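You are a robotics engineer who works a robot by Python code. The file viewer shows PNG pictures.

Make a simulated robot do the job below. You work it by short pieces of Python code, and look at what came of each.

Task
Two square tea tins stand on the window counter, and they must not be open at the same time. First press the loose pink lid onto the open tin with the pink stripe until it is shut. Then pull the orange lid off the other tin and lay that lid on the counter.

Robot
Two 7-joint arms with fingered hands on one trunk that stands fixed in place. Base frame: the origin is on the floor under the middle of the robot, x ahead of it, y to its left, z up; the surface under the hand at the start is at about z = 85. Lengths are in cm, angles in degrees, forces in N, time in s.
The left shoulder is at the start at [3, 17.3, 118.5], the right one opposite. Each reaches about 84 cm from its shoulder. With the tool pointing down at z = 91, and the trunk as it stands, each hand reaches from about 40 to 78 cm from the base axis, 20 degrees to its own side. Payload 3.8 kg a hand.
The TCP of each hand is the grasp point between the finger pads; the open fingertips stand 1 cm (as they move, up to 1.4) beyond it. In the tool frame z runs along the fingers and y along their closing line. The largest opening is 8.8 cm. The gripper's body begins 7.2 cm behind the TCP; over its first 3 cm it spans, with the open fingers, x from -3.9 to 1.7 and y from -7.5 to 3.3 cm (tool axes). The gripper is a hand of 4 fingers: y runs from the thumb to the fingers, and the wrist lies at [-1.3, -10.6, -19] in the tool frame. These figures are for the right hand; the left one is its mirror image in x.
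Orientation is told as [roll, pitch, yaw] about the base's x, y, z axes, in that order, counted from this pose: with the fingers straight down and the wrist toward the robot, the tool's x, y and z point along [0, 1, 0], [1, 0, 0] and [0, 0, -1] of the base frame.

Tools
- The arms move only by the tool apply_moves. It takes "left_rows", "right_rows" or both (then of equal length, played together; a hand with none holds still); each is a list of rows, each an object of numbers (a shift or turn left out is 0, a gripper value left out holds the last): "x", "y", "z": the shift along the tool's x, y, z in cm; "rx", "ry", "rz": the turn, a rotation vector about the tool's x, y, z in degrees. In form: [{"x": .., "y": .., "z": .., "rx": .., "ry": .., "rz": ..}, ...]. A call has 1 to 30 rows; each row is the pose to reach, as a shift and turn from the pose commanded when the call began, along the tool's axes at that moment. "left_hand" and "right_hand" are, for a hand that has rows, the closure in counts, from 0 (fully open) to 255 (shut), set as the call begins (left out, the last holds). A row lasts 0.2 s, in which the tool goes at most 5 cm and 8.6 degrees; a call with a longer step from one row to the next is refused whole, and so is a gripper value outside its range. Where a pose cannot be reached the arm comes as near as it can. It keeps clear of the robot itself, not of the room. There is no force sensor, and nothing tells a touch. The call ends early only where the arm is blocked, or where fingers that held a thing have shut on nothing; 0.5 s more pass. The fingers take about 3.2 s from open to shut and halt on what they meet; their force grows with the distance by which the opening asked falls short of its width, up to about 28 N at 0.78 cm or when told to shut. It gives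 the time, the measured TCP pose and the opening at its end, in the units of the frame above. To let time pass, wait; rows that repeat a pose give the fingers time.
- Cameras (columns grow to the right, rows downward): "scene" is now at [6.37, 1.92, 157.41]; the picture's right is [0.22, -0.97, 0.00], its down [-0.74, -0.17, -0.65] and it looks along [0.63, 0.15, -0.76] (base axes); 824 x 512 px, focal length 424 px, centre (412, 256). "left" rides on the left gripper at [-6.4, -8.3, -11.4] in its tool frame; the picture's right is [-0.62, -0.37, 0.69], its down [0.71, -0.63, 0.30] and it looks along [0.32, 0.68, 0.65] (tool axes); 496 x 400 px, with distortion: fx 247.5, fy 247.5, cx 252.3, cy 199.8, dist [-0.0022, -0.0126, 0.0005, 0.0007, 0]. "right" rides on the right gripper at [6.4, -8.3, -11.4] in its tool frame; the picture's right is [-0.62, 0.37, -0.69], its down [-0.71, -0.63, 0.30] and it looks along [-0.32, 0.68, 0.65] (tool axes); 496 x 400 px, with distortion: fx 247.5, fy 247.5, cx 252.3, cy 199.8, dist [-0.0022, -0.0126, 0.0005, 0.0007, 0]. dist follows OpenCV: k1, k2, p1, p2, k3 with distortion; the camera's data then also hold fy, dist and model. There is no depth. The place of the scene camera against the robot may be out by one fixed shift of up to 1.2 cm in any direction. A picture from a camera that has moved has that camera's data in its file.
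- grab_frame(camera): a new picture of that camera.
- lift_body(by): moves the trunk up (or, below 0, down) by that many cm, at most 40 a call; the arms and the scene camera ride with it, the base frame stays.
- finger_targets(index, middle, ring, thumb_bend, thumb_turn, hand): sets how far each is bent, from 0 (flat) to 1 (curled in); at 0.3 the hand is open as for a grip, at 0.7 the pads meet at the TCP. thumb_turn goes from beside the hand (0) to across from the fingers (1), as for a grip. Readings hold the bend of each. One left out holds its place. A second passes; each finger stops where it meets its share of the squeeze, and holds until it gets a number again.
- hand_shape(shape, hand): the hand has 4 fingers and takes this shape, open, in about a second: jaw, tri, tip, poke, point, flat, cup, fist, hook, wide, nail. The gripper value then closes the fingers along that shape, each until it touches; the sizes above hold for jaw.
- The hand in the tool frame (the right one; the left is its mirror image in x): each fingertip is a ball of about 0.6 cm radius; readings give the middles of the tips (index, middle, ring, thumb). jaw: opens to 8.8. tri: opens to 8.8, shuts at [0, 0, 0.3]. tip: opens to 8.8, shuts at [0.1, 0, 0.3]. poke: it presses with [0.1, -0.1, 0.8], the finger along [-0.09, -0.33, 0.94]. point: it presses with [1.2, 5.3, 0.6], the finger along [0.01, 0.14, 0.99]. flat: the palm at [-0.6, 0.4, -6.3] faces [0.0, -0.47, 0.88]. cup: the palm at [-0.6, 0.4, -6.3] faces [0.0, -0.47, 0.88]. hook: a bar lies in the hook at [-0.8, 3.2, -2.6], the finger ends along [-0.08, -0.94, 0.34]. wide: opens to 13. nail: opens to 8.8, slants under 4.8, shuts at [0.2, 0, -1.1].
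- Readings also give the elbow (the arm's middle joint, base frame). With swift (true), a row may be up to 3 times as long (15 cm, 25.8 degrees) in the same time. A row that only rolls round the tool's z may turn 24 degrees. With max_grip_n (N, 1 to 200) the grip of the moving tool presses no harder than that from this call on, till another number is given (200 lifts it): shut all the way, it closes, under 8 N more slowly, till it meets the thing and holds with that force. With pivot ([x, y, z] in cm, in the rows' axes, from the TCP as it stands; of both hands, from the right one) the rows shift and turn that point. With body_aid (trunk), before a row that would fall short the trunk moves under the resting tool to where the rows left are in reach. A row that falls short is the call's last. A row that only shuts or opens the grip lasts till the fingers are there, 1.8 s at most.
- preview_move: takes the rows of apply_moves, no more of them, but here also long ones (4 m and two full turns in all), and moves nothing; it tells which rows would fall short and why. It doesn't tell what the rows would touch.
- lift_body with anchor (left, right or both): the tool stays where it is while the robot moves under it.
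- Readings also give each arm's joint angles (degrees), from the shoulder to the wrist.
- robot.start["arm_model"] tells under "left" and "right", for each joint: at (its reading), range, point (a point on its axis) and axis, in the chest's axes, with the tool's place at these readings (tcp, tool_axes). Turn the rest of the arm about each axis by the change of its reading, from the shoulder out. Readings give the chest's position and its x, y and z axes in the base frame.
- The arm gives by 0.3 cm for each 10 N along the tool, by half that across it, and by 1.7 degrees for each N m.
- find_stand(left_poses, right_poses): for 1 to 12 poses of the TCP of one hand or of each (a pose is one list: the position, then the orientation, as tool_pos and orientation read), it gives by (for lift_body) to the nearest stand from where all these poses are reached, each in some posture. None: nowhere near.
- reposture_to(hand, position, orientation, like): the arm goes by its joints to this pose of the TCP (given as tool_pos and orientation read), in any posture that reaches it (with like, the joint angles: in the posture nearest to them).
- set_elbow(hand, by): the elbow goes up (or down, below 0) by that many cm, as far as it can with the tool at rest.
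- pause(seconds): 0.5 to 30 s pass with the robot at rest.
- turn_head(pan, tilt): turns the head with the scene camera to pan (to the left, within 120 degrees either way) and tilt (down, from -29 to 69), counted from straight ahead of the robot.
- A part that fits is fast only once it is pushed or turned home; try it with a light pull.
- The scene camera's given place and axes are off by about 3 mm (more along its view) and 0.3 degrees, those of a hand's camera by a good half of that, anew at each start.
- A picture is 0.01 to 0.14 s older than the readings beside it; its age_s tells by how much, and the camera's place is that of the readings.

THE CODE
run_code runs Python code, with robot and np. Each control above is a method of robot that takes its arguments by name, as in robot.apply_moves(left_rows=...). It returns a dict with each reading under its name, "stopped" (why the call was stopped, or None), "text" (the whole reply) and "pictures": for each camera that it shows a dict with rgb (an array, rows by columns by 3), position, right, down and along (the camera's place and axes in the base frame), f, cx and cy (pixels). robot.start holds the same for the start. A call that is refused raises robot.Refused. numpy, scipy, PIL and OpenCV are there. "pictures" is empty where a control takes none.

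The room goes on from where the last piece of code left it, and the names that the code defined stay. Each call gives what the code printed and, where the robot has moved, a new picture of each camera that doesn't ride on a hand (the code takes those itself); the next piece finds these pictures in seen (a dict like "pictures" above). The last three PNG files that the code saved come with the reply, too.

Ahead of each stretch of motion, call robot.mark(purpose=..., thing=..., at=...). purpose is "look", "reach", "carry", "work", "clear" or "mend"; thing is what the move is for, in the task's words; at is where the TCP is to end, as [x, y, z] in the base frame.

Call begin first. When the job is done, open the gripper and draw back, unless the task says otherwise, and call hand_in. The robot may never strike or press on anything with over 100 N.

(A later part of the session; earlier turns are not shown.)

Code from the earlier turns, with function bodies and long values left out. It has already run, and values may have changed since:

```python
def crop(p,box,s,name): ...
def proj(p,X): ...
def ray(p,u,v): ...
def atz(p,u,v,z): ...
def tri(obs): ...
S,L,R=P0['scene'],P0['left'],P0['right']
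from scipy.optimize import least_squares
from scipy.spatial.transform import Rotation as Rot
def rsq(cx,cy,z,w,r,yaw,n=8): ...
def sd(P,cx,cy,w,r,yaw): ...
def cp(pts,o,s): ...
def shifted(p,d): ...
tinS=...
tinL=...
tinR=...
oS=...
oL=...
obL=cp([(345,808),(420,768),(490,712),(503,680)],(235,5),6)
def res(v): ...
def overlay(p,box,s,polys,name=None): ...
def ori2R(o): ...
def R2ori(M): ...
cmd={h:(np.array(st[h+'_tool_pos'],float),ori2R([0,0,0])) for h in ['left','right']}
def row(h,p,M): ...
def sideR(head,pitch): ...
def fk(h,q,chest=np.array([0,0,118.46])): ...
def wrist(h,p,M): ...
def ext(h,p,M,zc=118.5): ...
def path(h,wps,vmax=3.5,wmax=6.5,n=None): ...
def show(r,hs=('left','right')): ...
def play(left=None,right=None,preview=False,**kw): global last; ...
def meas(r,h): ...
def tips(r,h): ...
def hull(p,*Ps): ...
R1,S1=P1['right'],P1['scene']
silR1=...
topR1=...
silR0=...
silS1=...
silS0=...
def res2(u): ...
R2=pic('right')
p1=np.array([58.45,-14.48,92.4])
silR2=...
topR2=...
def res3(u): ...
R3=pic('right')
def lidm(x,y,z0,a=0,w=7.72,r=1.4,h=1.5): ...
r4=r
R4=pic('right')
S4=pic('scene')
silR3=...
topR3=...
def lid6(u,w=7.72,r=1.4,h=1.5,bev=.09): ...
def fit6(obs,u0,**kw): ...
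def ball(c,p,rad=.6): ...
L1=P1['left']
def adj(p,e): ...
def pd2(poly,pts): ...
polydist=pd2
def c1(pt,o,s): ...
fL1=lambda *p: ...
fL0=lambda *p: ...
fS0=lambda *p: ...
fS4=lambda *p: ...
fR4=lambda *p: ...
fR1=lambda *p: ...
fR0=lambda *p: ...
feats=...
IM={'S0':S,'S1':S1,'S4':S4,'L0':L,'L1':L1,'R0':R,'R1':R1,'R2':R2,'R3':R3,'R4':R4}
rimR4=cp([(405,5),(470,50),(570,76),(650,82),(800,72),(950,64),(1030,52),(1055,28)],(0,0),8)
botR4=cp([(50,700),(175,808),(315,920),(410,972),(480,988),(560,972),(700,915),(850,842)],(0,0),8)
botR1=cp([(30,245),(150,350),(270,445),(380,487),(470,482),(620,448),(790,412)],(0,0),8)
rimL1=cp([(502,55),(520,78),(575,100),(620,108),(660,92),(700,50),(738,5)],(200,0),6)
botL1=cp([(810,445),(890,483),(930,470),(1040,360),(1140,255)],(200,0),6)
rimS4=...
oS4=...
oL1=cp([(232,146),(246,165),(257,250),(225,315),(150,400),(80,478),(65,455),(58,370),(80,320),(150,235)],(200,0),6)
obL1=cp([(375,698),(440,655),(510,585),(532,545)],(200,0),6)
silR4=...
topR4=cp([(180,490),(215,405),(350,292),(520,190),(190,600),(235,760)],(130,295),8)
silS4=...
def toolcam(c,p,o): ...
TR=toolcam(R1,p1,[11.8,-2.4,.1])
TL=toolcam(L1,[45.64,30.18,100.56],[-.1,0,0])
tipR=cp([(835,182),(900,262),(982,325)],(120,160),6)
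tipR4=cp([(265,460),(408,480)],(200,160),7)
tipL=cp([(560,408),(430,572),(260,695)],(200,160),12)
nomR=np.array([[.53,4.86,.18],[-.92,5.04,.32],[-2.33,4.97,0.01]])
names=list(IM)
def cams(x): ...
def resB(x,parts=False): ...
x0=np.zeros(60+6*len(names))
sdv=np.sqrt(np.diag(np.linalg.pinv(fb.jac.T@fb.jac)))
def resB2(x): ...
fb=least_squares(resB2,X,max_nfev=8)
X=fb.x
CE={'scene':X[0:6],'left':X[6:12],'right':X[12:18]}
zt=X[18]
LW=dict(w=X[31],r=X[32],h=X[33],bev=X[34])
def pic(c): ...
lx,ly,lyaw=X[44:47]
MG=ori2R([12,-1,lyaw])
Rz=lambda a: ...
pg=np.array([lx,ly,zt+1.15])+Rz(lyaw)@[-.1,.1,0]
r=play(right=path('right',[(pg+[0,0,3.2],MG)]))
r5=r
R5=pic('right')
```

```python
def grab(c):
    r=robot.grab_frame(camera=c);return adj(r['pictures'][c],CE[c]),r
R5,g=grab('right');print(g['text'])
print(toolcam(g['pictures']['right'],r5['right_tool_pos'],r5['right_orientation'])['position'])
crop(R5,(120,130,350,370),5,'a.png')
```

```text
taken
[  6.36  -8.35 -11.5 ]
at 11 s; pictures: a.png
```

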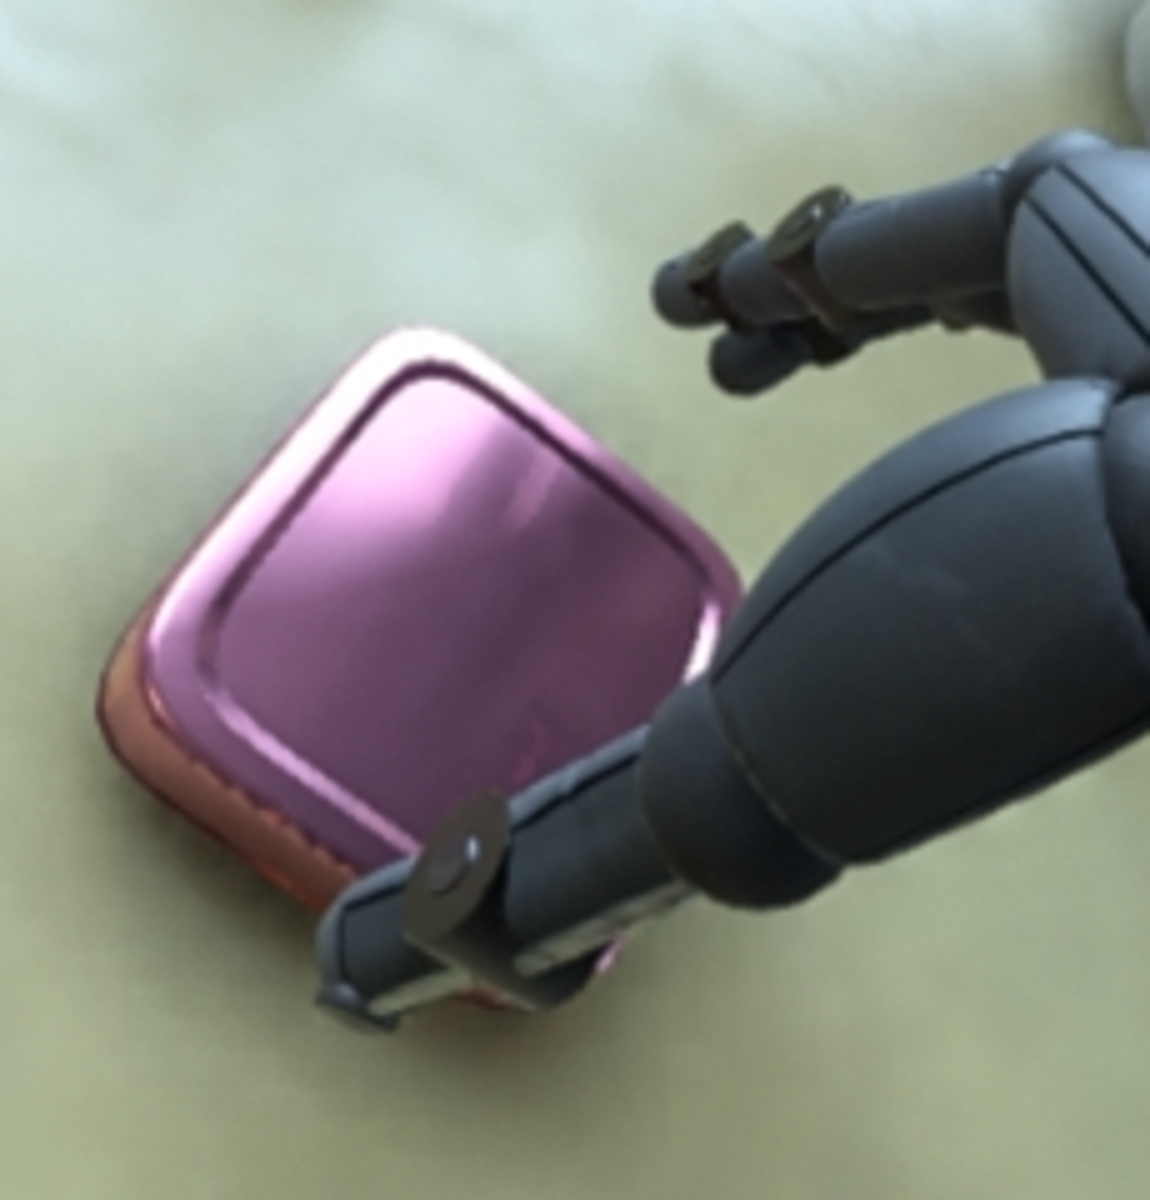

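```python
TRc=adj(TR,CE['right']);TLc=adj(TL,CE['left'])
def camat(h,p,M,img=None):
    T=TRc if h=='right' else TLc;q=dict(T);q['position']=np.array(p)+M@T['position']
    for k in('right','down','along'): q[k]=M@T[k]
    if img is not None: q['rgb']=img['rgb']
    return q
silR5=cp([(415,325),(470,340),(560,413),(650,488),(715,545),(742,595),(612,965),(490,1005),(315,912),(230,850),(135,778),(98,710),(112,650),(180,560),(260,463),(350,362)],(120,130),5)
topR5=cp([(143,670),(165,730),(200,765),(270,815),(340,863),(165,595),(225,515),(310,415)],(120,130),5)
for c in (R5,camat('right',*meas(r5,'right')),camat('right',*cmd['right'])):
    fit6([(c,'s',silR5,1),(c,2,topR5,.5)],[lx,ly,zt,0,0,lyaw],**LW)
    def rr(u):
        A=lid6(np.array([u[0],u[1],zt,0,0,u[2]]),**LW);return np.r_[polydist(hull(c,*A),silR5),.5*polydist(proj(c,A[2]),topR5)]
    u=least_squares(rr,[lx,ly,lyaw]).x;print('   flat',u,Rz(-lyaw)@(np.r_[u[:2],zt]-pg))
```

```text
[ 55.73 -16.53  84.99   1.21  -0.62 -32.25] sd [0.01 0.02 0.03 0.46 0.37 0.29] rms 0.34
   flat [ 55.72 -16.53 -32.54] [-0.05 -0.17 -1.15]
[ 55.96 -16.38  84.96   1.25  -0.62 -32.16] sd [0.01 0.02 0.03 0.46 0.37 0.29] rms 0.34
   flat [ 55.94 -16.37 -32.5 ] [ 0.05  0.08 -1.15]
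[ 55.99 -16.41  84.86   0.95  -0.72 -32.41] sd [0.01 0.02 0.03 0.46 0.37 0.29] rms 0.34
   flat [ 55.94 -16.37 -32.78] [ 0.04  0.08 -1.15]
at 11 s; pictures: none, as the robot has not moved
```

```python
pg=pg+Rz(lyaw)@[-.07,0,0]
r=play(right=path('right',[(pg,MG)],vmax=1.5))
R6a=pic('right')
r=play(right=[(pg,MG)],right_hand=255,max_grip_n=8);r6=r
R6=pic('right');print(tips(r,'right'))
m=lid6(np.array([55.94,-16.37,zt,0,0,lyaw]),**LW)
c=camat('right',*cmd['right'],R6a);overlay(c,(130,130,350,360),5,m,'a.png')
c=camat('right',*meas(r,'right'),R6);overlay(c,(130,130,350,360),5,m+[ball(t,c) for t in tips(r,'right')],'b.png');
```

```text
t 12.2 stopped None chest [0.01, -0.01, 108.51]
right cmd [ 55.79 -16.38  86.17] [ 12.    -1.   -32.65] meas [55.79, -16.39, 86.2] [12.2, -1.0, -32.7] gap 8.21
   tips [[0.69, 4.91, 0.2], [-0.78, 5.09, 0.36], [-2.1, -0.55, -4.68], [0.02, -4.98, 0.12]] bend [0.3, 0.3, 0.95, 0.35, 0.97] q [-35.0, 54.5, -44.0, 111.1, 12.2, -10.8, 33.5] elbow [27.01, -10.1, 129.01]
t 13.5 stopped None chest [0.01, -0.0, 108.51]
right cmd [ 55.79 -16.38  86.17] [ 12.    -1.   -32.65] meas [55.78, -16.38, 86.23] [12.2, -1.0, -32.7] gap 7.7
   tips [[0.62, 4.6, 0.31], [-0.8, 4.64, 0.35], [-2.09, -0.66, -5.04], [0.04, -4.38, 0.29]] bend [0.33, 0.33, 0.98, 0.4, 0.98] q [-35.0, 54.5, -44.1, 111.1, 12.2, -10.8, 33.5] elbow [27.01, -10.1, 129.01]
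[[ 60.02 -18.3   86.14]
 [ 59.31 -19.49  85.8 ]
 [ 53.48 -18.6   90.7 ]
 [ 52.15 -13.93  85.88]]
at 14 s; pictures: scene, a.png, b.png
```

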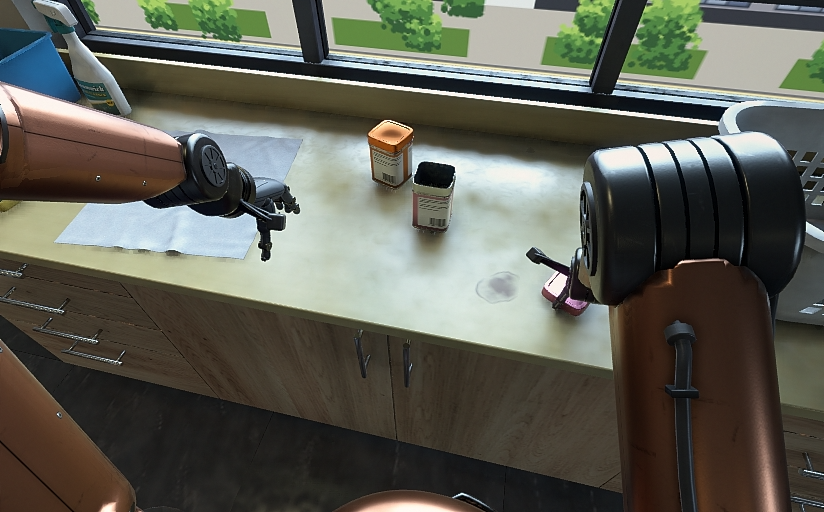

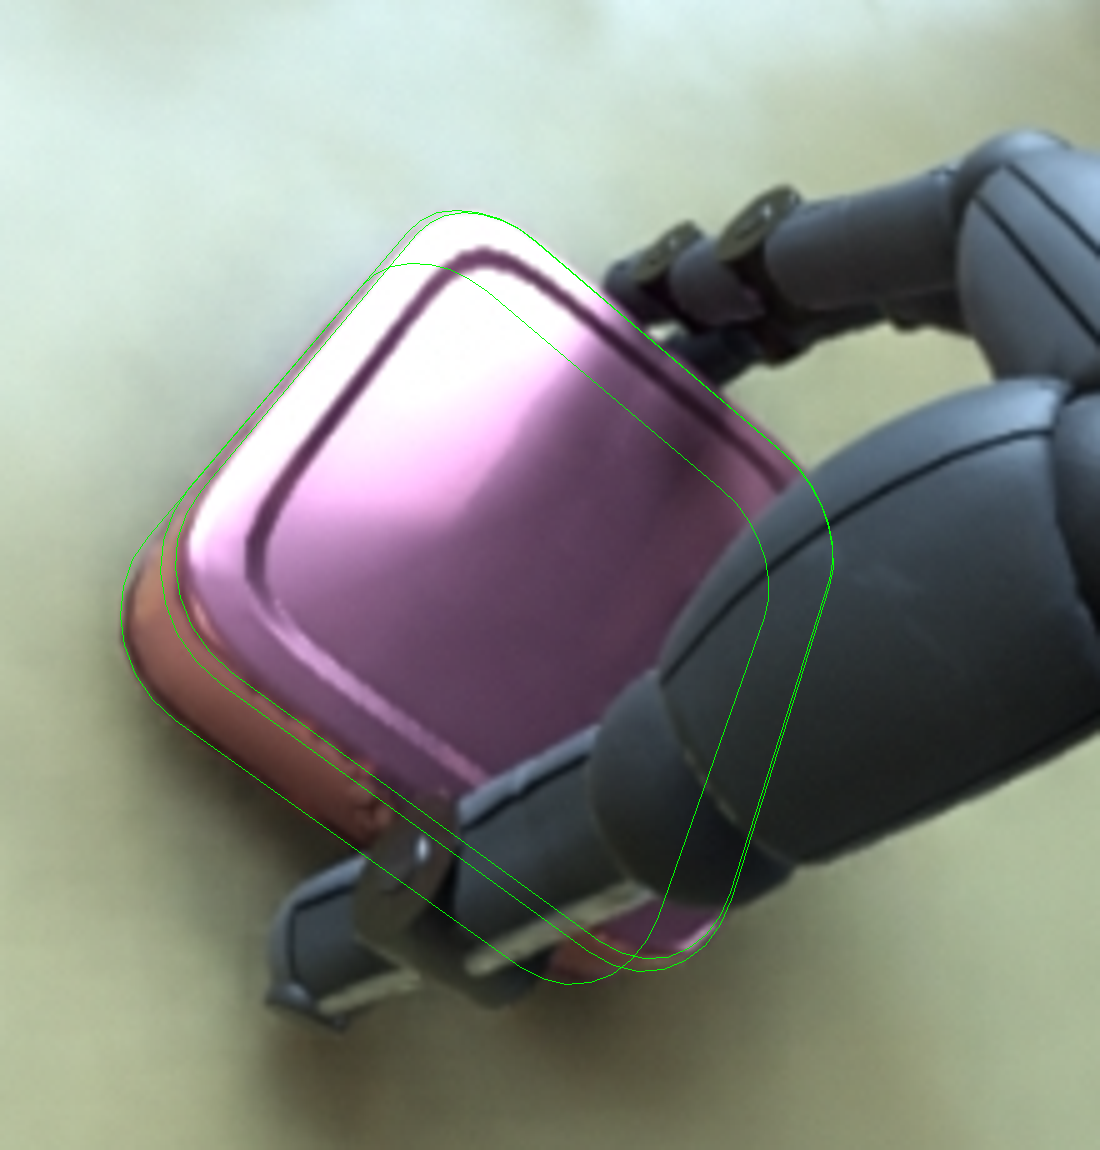

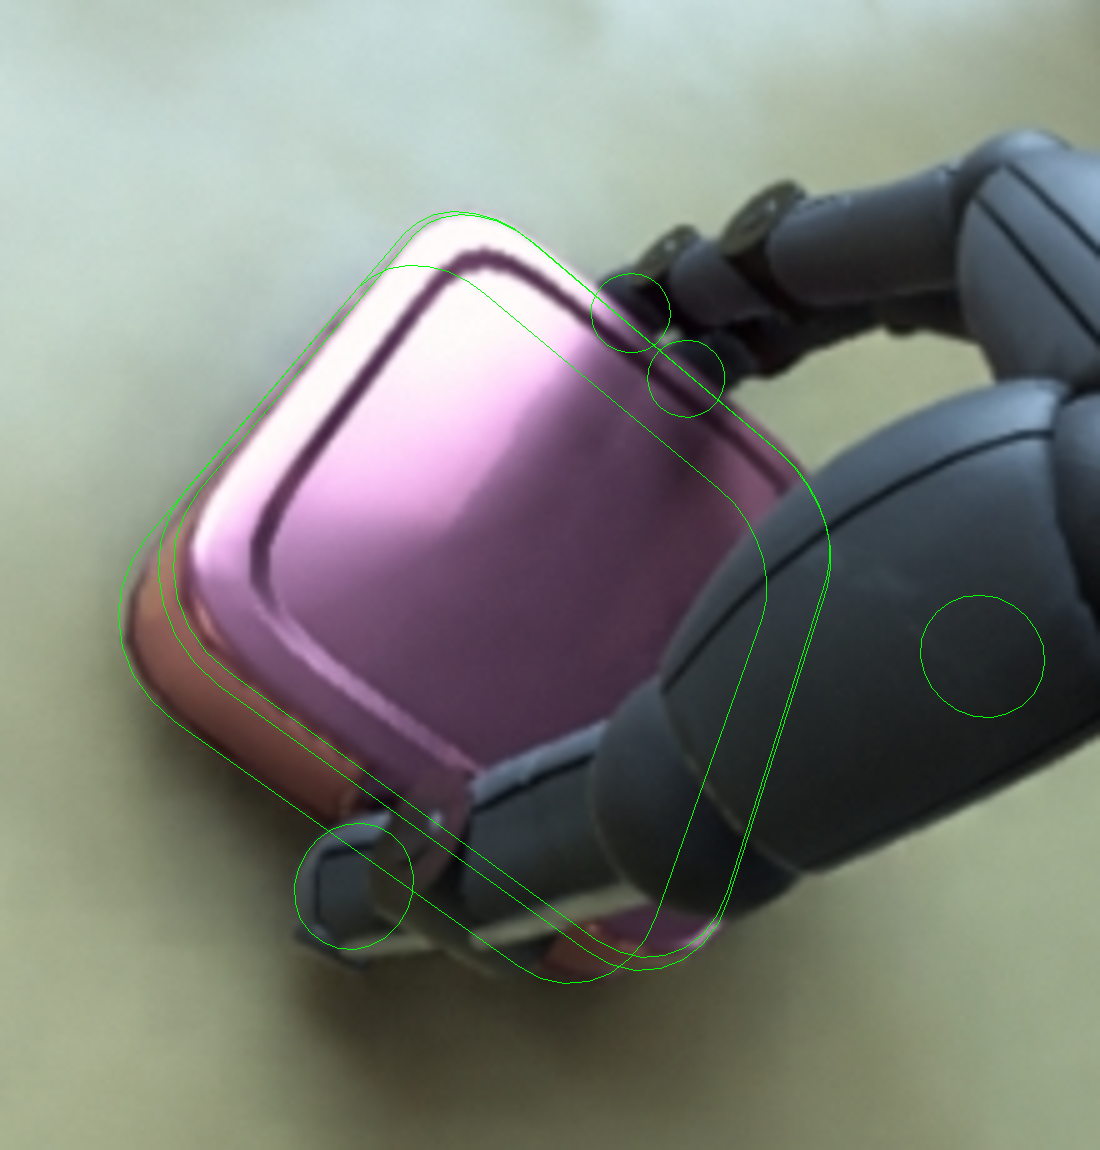

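```python
robot.mark(purpose='carry',thing='pink lid',at=[69.3,10.9,97.4])
r=play(right=[(pg+[0,0,d],MG) for d in (.3,.9,1.6,2.0)]);r7=r
R7=pic('right')
c=camat('right',pg,MG,R7);overlay(c,(130,130,350,360),5,m,'a.png');
```

```text
t 14.7 stopped None chest [0.0, -0.0, 108.51]
right cmd [ 55.79 -16.38  88.17] [ 12.    -1.   -32.65] meas [55.67, -16.4, 88.36] [12.2, -1.0, -32.8] gap 7.8
   tips [[0.62, 4.6, 0.31], [-0.8, 4.64, 0.35], [-2.13, -0.41, -5.44], [0.04, -4.38, 0.29]] bend [0.33, 0.33, 1.0, 0.38, 0.98] q [-37.2, 52.2, -46.0, 111.5, 12.3, -8.2, 32.8] elbow [26.23, -9.94, 130.24]
at 15 s; pictures: scene, a.png
```

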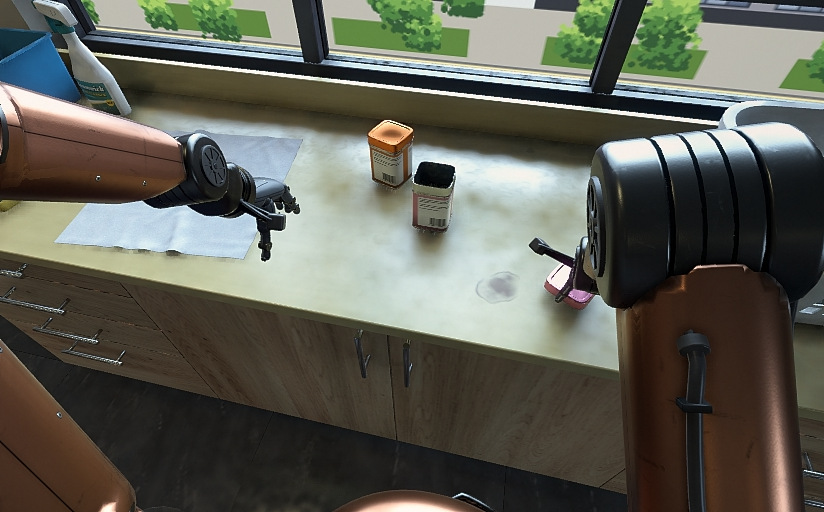

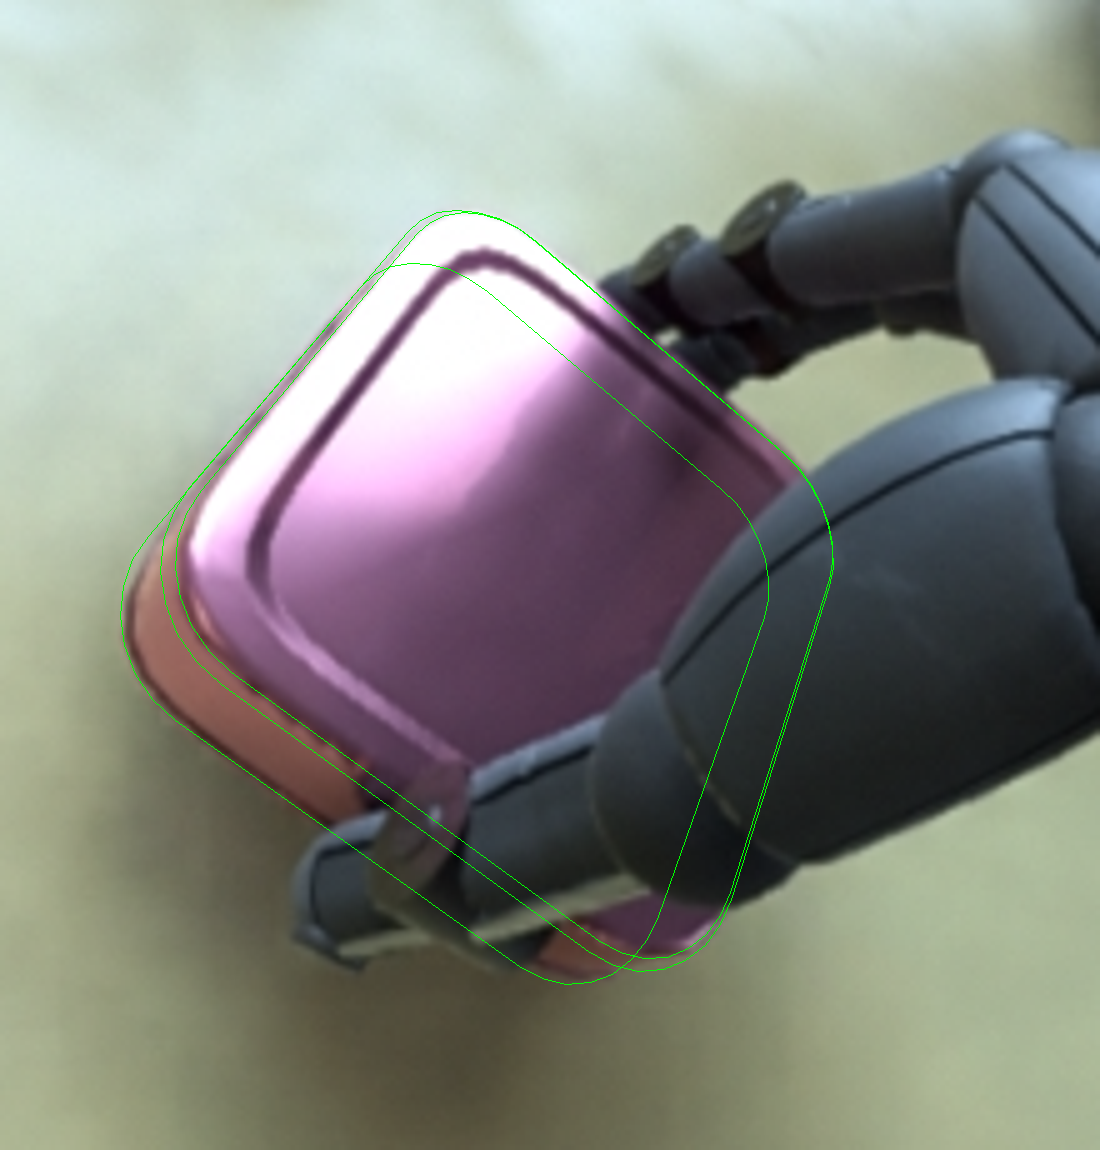

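```python
lidT=MG.T@(np.array([55.94,-16.37,zt])-pg);lidM=MG.T@Rz(lyaw)
def tcp_for(pl,yaw,Q=None):
    M=(Rz(yaw) if Q is None else Q)@lidM.T;return np.array(pl)-M@lidT,M
tx,ty,tz,tw,tr,tyaw,bw=X[19:26]
pth=path('right',[tcp_for([58,-13,93],-27),tcp_for([63,-4,98.8],-14),tcp_for([67.8,5.8,99.5],tyaw)],vmax=3.2)
print(len(pth),play(right=pth,preview=True))
r=play(right=pth);r8=r
R8=pic('right');S8=pic('scene')
def heldlid(p,M): return [ (P@lidM.T+lidT)@M.T+p for P in lid6(np.zeros(6),**LW)]
c=camat('right',*meas(r,'right'),R8)
overlay(c,(40,60,340,350),4,heldlid(*meas(r,'right'))+[rsq(tx,ty,tz,tw,tr,tyaw)],'a.png')
crop(R8,(70,90,250,300),6,'b.png')
```

```text
14 every row is in reach
right fingertips at the last pose, as now bent (base frame): [[72.2, 6.2, 100.8], [72.1, 4.8, 100.4], [67.0, 2.4, 105.8], [63.2, 5.8, 100.6]]
t 18.0 stopped None chest [0.01, -0.0, 108.51]
right cmd [ 67.68   5.72 100.65] [12.  -1.  -1.9] meas [67.61, 5.71, 100.86] [12.4, -1.2, -2.2] gap 7.8
   tips [[0.62, 4.6, 0.31], [-0.8, 4.64, 0.35], [-2.13, -0.41, -5.44], [0.04, -4.38, 0.29]] bend [0.33, 0.33, 1.0, 0.38, 0.98] q [-35.5, 61.3, -31.4, 59.8, 8.0, 29.7, 20.8] elbow [28.15, -6.92, 125.65]
at 18 s; pictures: scene, a.png, b.png
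```

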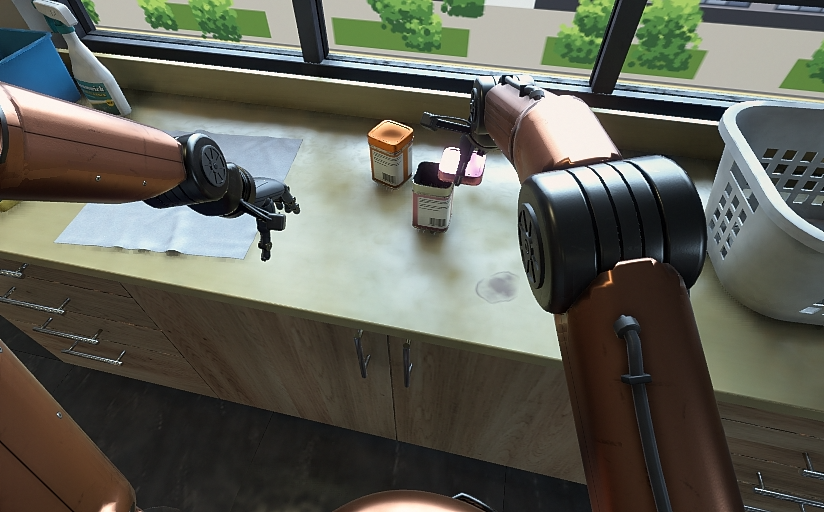

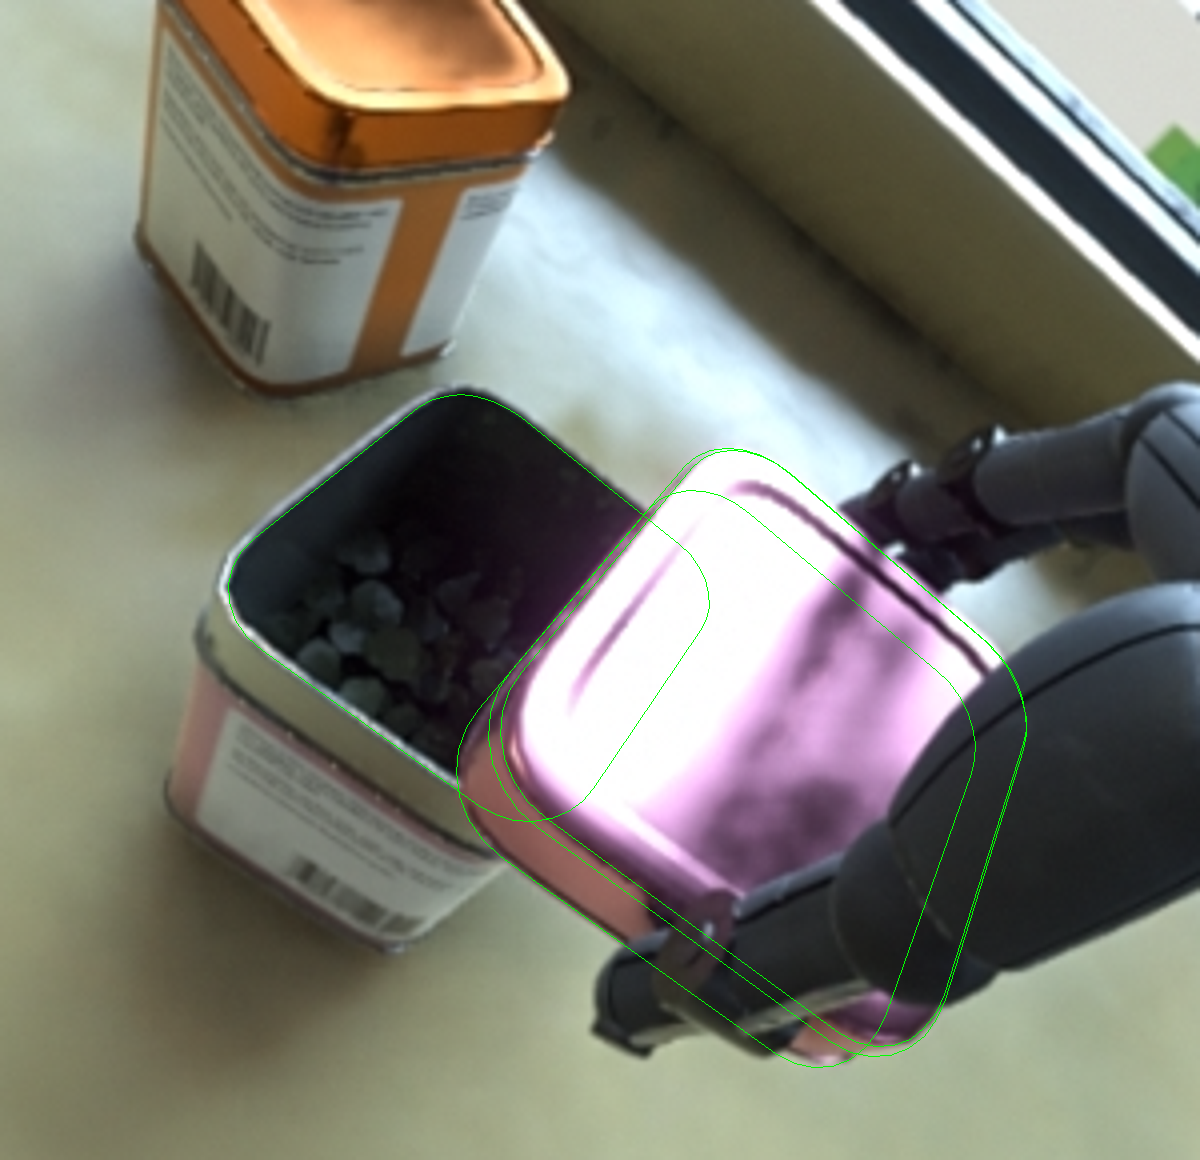

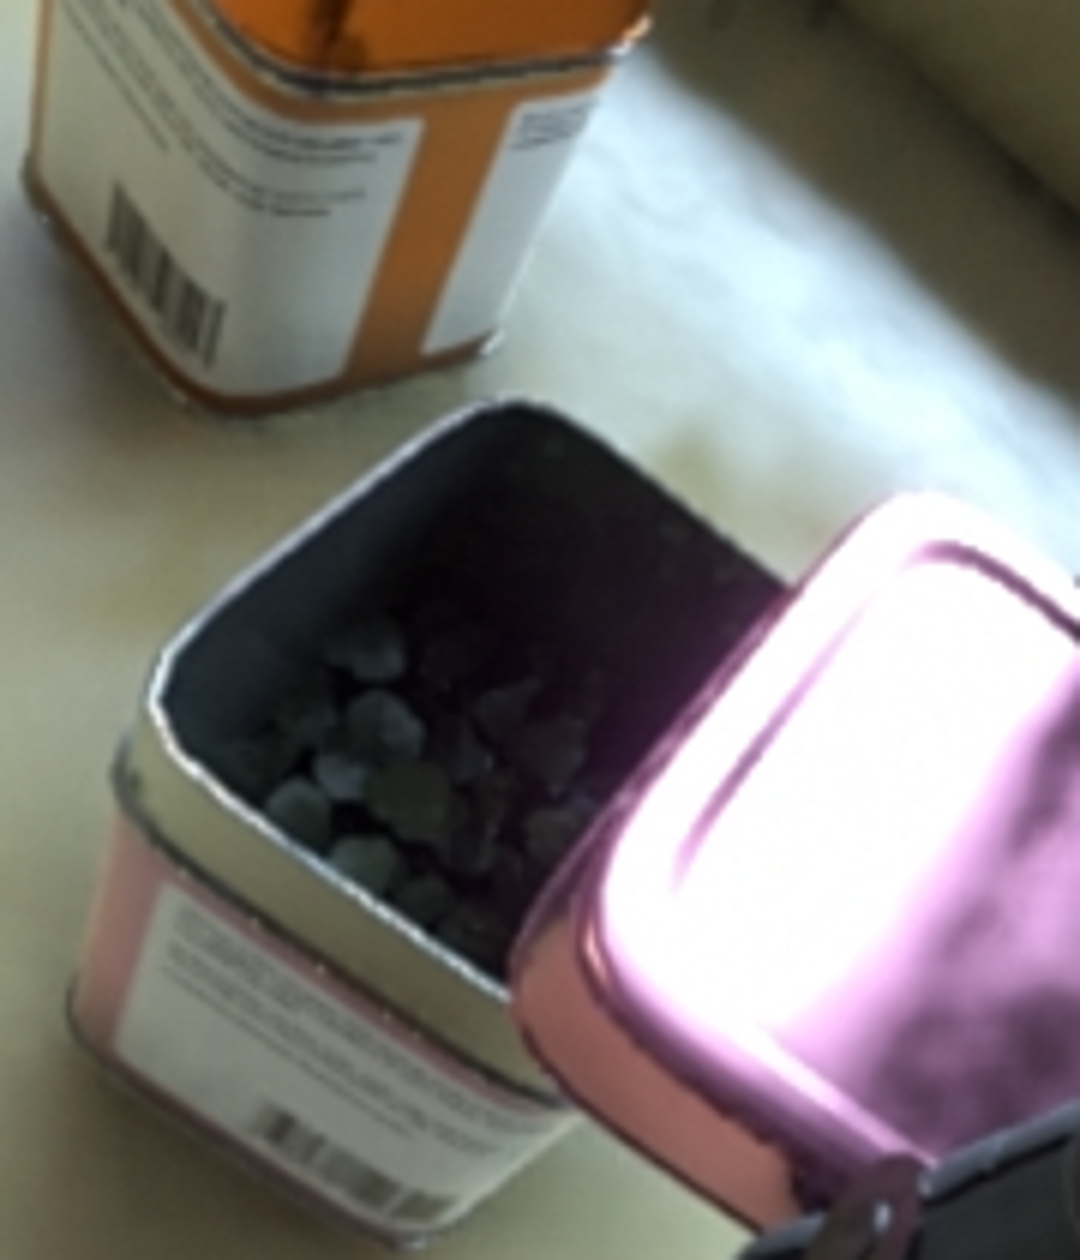

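```python
o8=((70,90),6)
rim8=cp([(785,587),(700,520),(600,442),(550,407),(510,397),(470,403),(400,447),(300,525),(200,605),(162,648),(147,700),(165,745),(220,800),(320,872),(420,942),(500,1000)],*o8)
bead8=cp([(111,775),(130,822),(180,870),(260,928),(330,977),(420,1038),(500,1092),(545,1110)],*o8)  # lower edge of the bead
bot8=cp([(66,1015),(90,1060),(170,1120),(270,1185),(360,1237),(405,1250)],*o8)
bead4=cp([(120,25),(220,120),(330,212),(430,277),(530,305),(650,302),(800,280),(950,252),(1005,238)],(0,0),8)
def tool_from_cam(c,h='right'):
    # tool pose implied by a calibrated picture's own camera data
    T=TRm if h=='right' else TLc
    B=np.stack([c['right'],c['down'],c['along']],1);Bt=np.stack([T['right'],T['down'],T['along']],1)
    M=Rot.from_matrix(B@Bt.T).as_matrix();return c['position']-M@T['position'],M
TRm=dict(TRc);TRm['position']=TRc['position']+np.array([6.51,-8.26,-11.45])-[6.58,-8.25,-11.42]
pc,Mc=tool_from_cam(R8);print(pc,R2ori(Mc))
C=cams(X)
for nm,c in [('meas',camat('right',*meas(r8,'right'))),('cam',camat('right',pc,Mc)),('cmd',camat('right',*cmd['right']))]:
    def rr(u):
        x,y,yaw,z,w,r_,zb,wb,wbot=u[:9];c4=adj(C['R4'],u[9:15])
        rim=rsq(x,y,z,w,r_,yaw);bd=rsq(x,y,zb,wb,r_+(wb-w)/2,yaw);bt=rsq(x,y,zt+.05,wbot,r_+(wbot-w)/2,yaw)
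        return np.r_[polydist(proj(c,rim),rim8),polydist(proj(c,bd),bead8),polydist(proj(c,bt),bot8),polydist(proj(c4,rim),rimR4),polydist(proj(c4,bd),bead4),polydist(proj(c4,bt),botR4),u[9:15]/([.15]*3+[.25]*3),(z-96.25)/.3]
    f=least_squares(rr,[tx,ty,tyaw,tz,7.3,1.45,94.4,7.6,7.5]+[0]*6);print(nm,f.x,np.std(f.fun))
    if nm=='cam': TIN=f.x[:9]
sil8=np.r_[cp([(920,488),(975,505),(1070,578),(860,522),(790,597),(700,695),(600,815),(540,892),(510,975),(530,1050),(600,1125),(750,1235)],*o8),cp([(900,565),(990,640),(945,1005),(915,1040),(830,1063)],(40,60),4)]
top8=cp([(597,940),(625,1005),(680,1062),(790,1145),(610,860),(680,750),(780,630)],*o8)
c=camat('right',*cmd['right'])
uL=fit6([(c,'s',sil8,1),(c,2,top8,.3)],[67.8,5.8,99.5,0,0,tyaw],**LW)
overlay(S8,(405,130,505,240),10,heldlid(pc,Mc)+[rsq(TIN[0],TIN[1],TIN[3],TIN[4],TIN[5],TIN[2])],'a.png');
```

```text
[ 67.47   5.69 100.7 ] [12.5  -1.06 -2.13]
meas [69.49 10.91 -1.58 96.25  7.35  1.38 94.16  7.6   7.65  0.01 -0.06  0.02  0.    0.02  0.07] 0.38801641645332546
cam [69.27 10.9  -1.51 96.2   7.3   1.36 94.12  7.56  7.65 -0.08  0.   -0.01 -0.02 -0.06 -0.05] 0.3923013087400705
cmd [69.37 10.87 -1.38 96.22  7.25  1.35 94.13  7.48  7.56 -0.05 -0.05  0.04  0.02 -0.01  0.01] 0.4460398369908067
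[67.85  5.76 99.49  1.27 -0.94 -1.72] sd [0.02 0.01 0.03 0.65 0.46 0.36] rms 0.51
at 18 s; pictures: a.png
```

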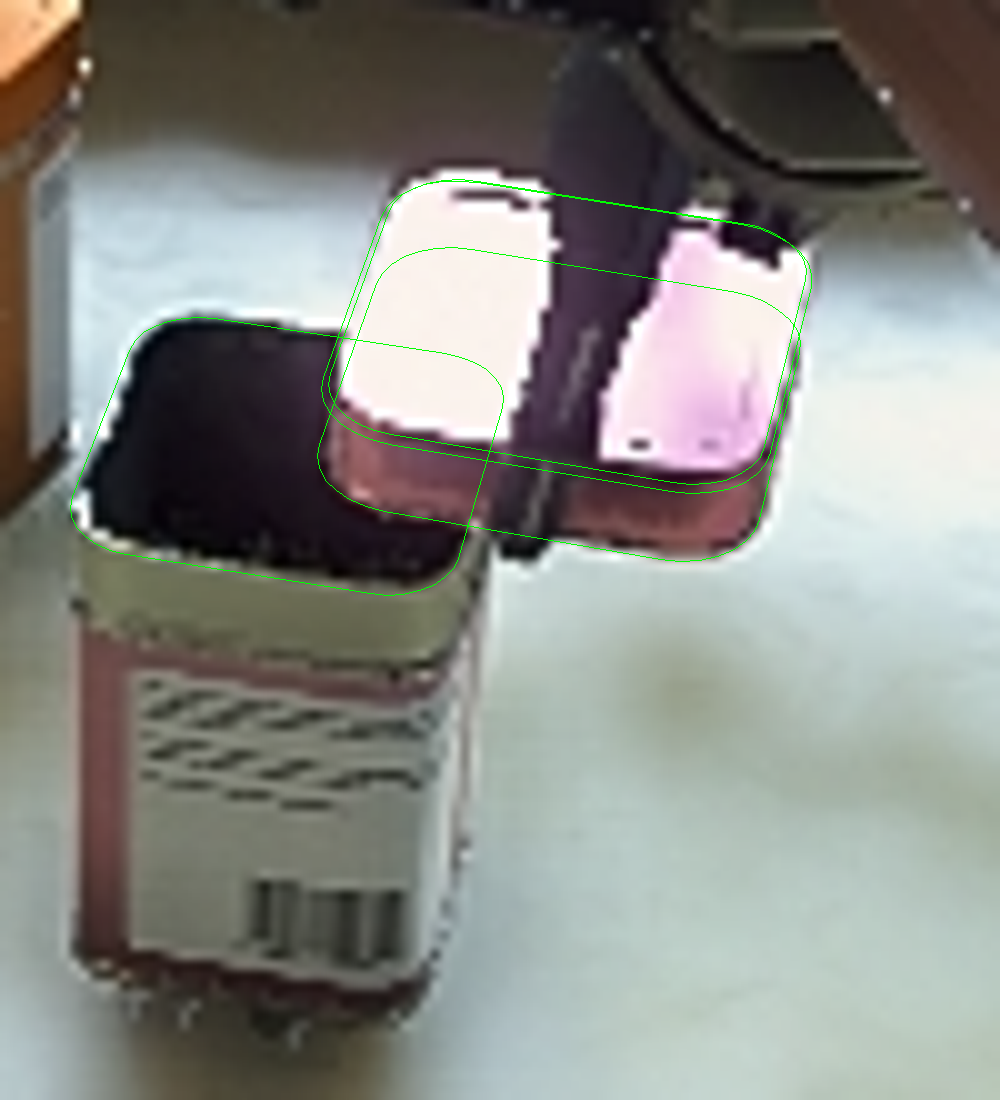

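```python
lidT=lidT+cmd['right'][1].T@np.array([.04,-.03,0])
tx,ty,tyaw,tz=69.37,10.9,-1.5,96.22
def tinm(x,y,yaw,dz=0): return [rsq(x,y,96.22+dz,7.32,1.37,yaw),rsq(x,y,94.14+dz,7.57,1.5,yaw),rsq(x,y,zt+.05+dz,7.63,1.53,yaw)]
pth=path('right',[tcp_for([69.2,10.3,98.3],tyaw),tcp_for([tx,ty,96.8],tyaw)],vmax=1.8)
r=play(right=pth);r9=r
R9=pic('right');S9=pic('scene');L9=pic('left')
pc,Mc=tool_from_cam(R9);print(pc,R2ori(Mc))
c=camat('right',pc,Mc,R9)
overlay(c,(110,150,320,360),5,heldlid(pc,Mc)[:1]+tinm(tx,ty,tyaw),'a.png')
crop(R9,(110,190,290,360),7,'b.png')
crop(L9,(260,0,400,100),8,'c.png')
```

```text
t 19.4 stopped None chest [0.02, -0.0, 108.51]
right cmd [69.21 10.85 97.95] [12.  -1.  -1.5] meas [69.12, 10.81, 98.19] [12.1, -0.9, -1.8] gap 7.8
   tips [[0.62, 4.6, 0.31], [-0.8, 4.64, 0.35], [-2.13, -0.41, -5.44], [0.04, -4.38, 0.29]] bend [0.33, 0.33, 1.0, 0.38, 0.98] q [-35.0, 72.8, -32.4, 43.4, 7.9, 36.0, 26.5] elbow [29.91, -4.01, 120.42]
[69.07 10.85 98.  ] [12.07 -0.85 -1.72]
at 19 s; pictures: scene, a.png, b.png, c.png
```

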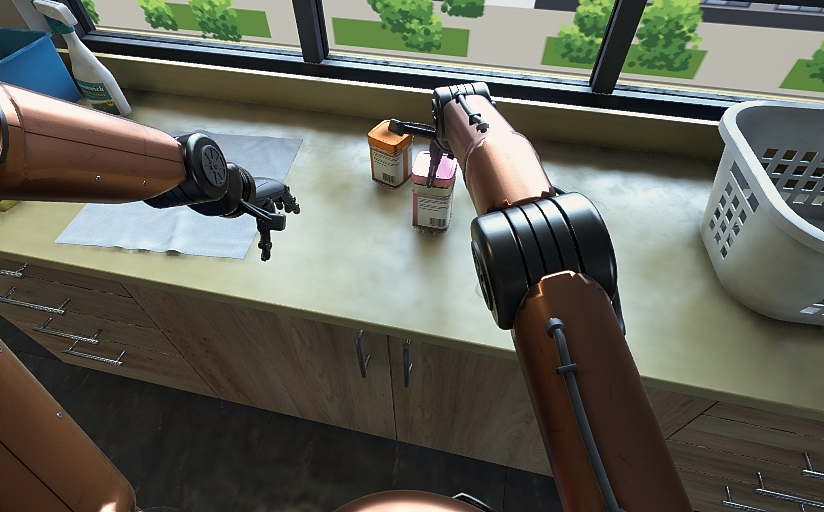

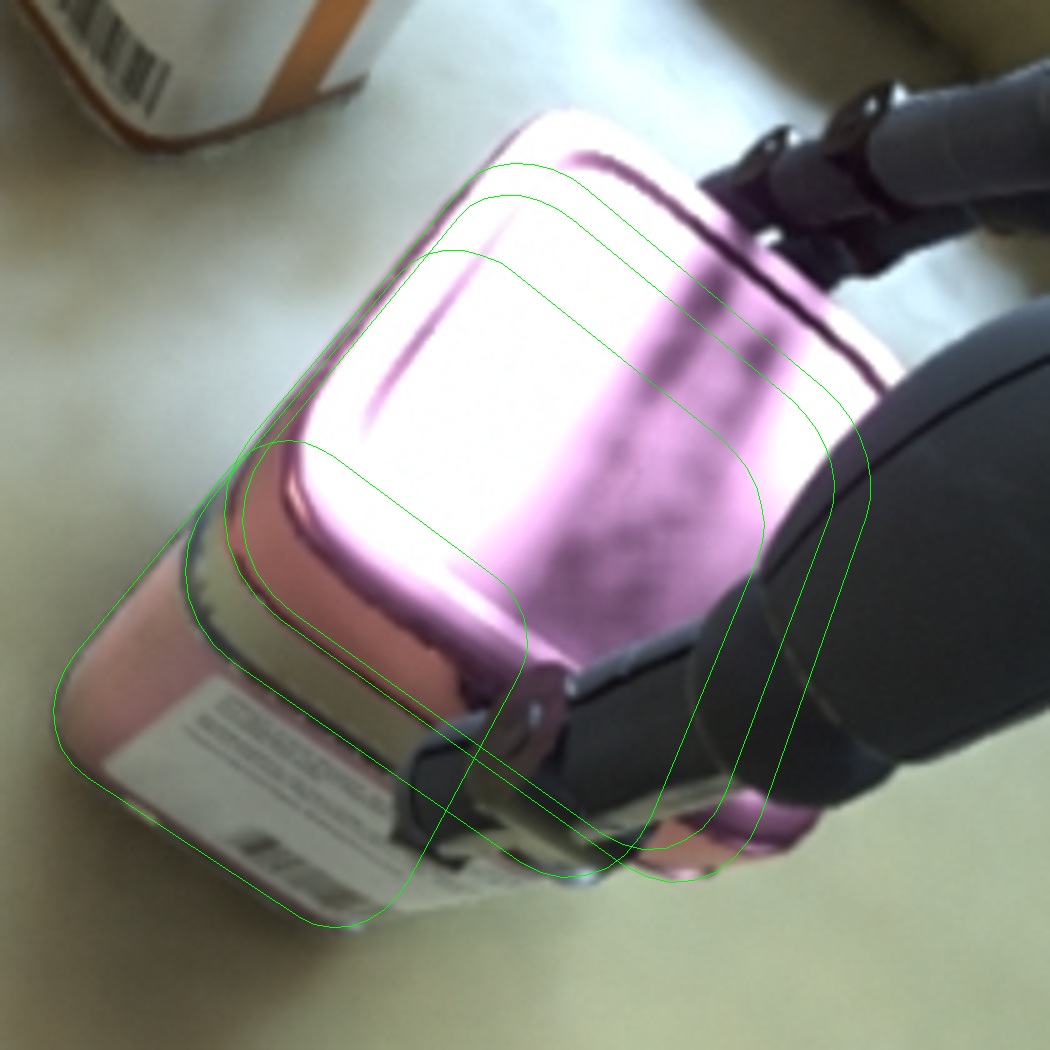

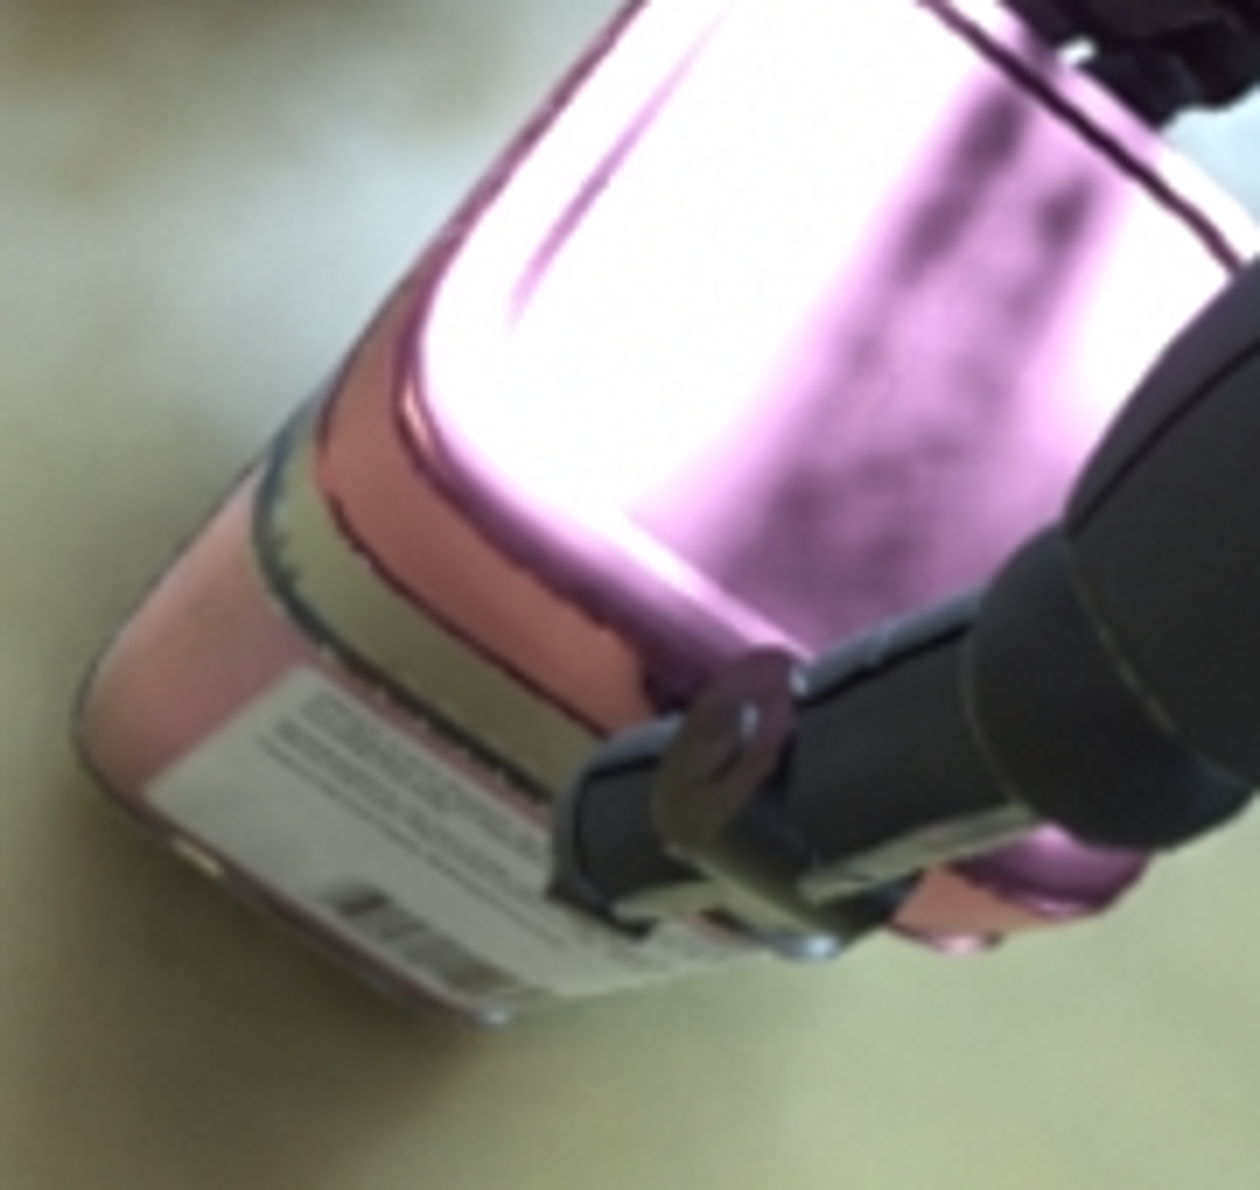

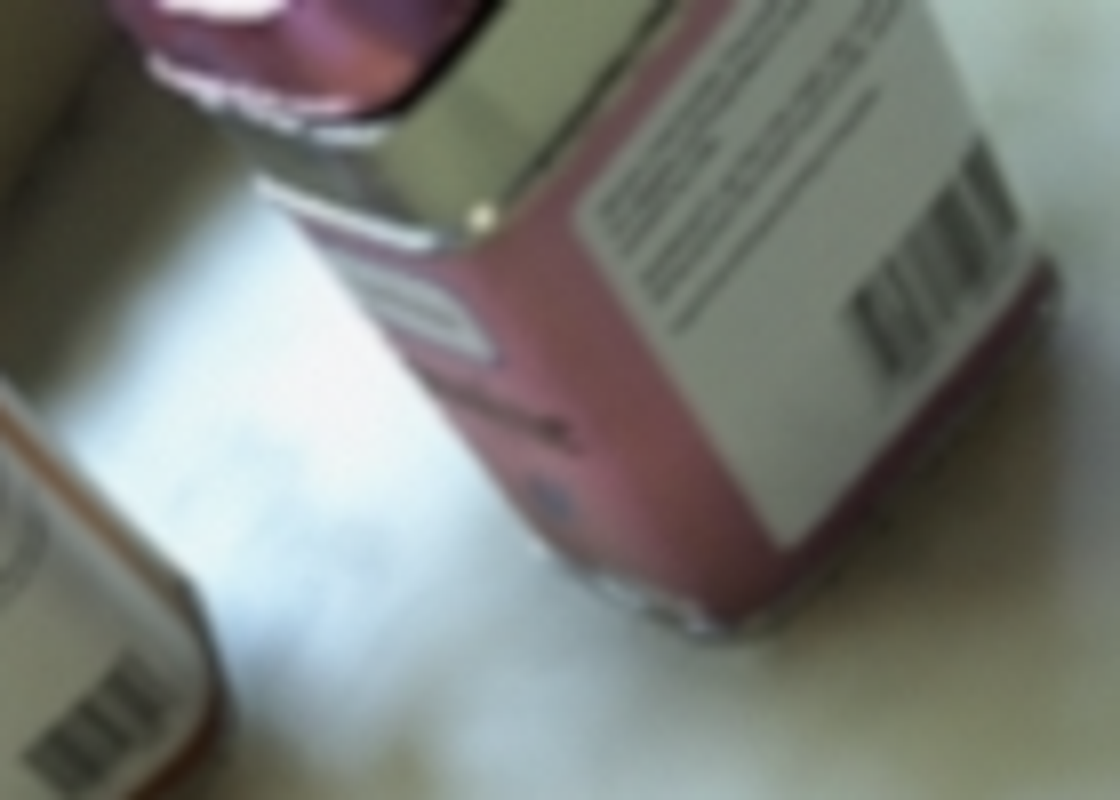

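```python
o9=((110,190),7)
bead9=cp([(310,405),(270,455),(250,520),(265,582),(305,635),(380,695),(460,752),(540,808),(775,950),(815,962),(850,948)],*o9)
bot9=cp([(95,665),(74,725),(95,782),(180,853),(300,932),(420,1008),(490,1026)],*o9)
lb9=cp([(340,370),(314,440),(325,510),(360,562),(440,630),(520,688),(590,738),(905,935),(955,952)],*o9)
sil9=np.r_[cp([(625,0),(530,125),(430,248),(1050,925),(1110,905),(1145,858),(1000,0),(1170,130),(1255,205)],*o9),cp([(565,108),(520,130),(630,137)],(110,150),5)]
c=camat('right',pc,Mc)
def rr(u):
    T=tinm(*u[:4]);return np.r_[polydist(proj(c,T[1]),bead9),polydist(proj(c,T[2]),bot9),u[3]/.15]
ft=least_squares(rr,[tx,ty,tyaw,0]);print('tin',ft.x,np.std(ft.fun))
pl=pc+Mc@lidT;print('lid model',pl,Rot.from_matrix(Mc@lidM).as_euler('xyz',degrees=True))
fit6([(c,0,lb9,1),(c,'s',sil9,1)],np.r_[pl,0,0,tyaw],**LW)
def rr(u):
    A=lid6(np.r_[u[:3],0,0,u[3]],**LW);return np.r_[polydist(proj(c,A[0]),lb9),polydist(hull(c,*A),sil9)]
print(least_squares(rr,np.r_[pl,tyaw]).x)
overlay(L9,(260,0,400,100),8,heldlid(pc,Mc)[:1]+tinm(*ft.x),'a.png');overlay(S9,(400,135,470,240),10,heldlid(pc,Mc)[:1]+tinm(*ft.x)[1:],'b.png');
```

```text
tin [69.29 10.88 -1.54  0.03] 0.5224216920481127
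lid model [69.23 10.9  96.85] [ 0.07  0.15 -1.72]
[69.37 10.83 96.68 -2.75 -4.15 -1.19] sd [0.02 0.02 0.04 0.85 0.69 0.42] rms 0.6
[69.26 10.91 96.83 -0.18]
at 19 s; pictures: a.png, b.png
```

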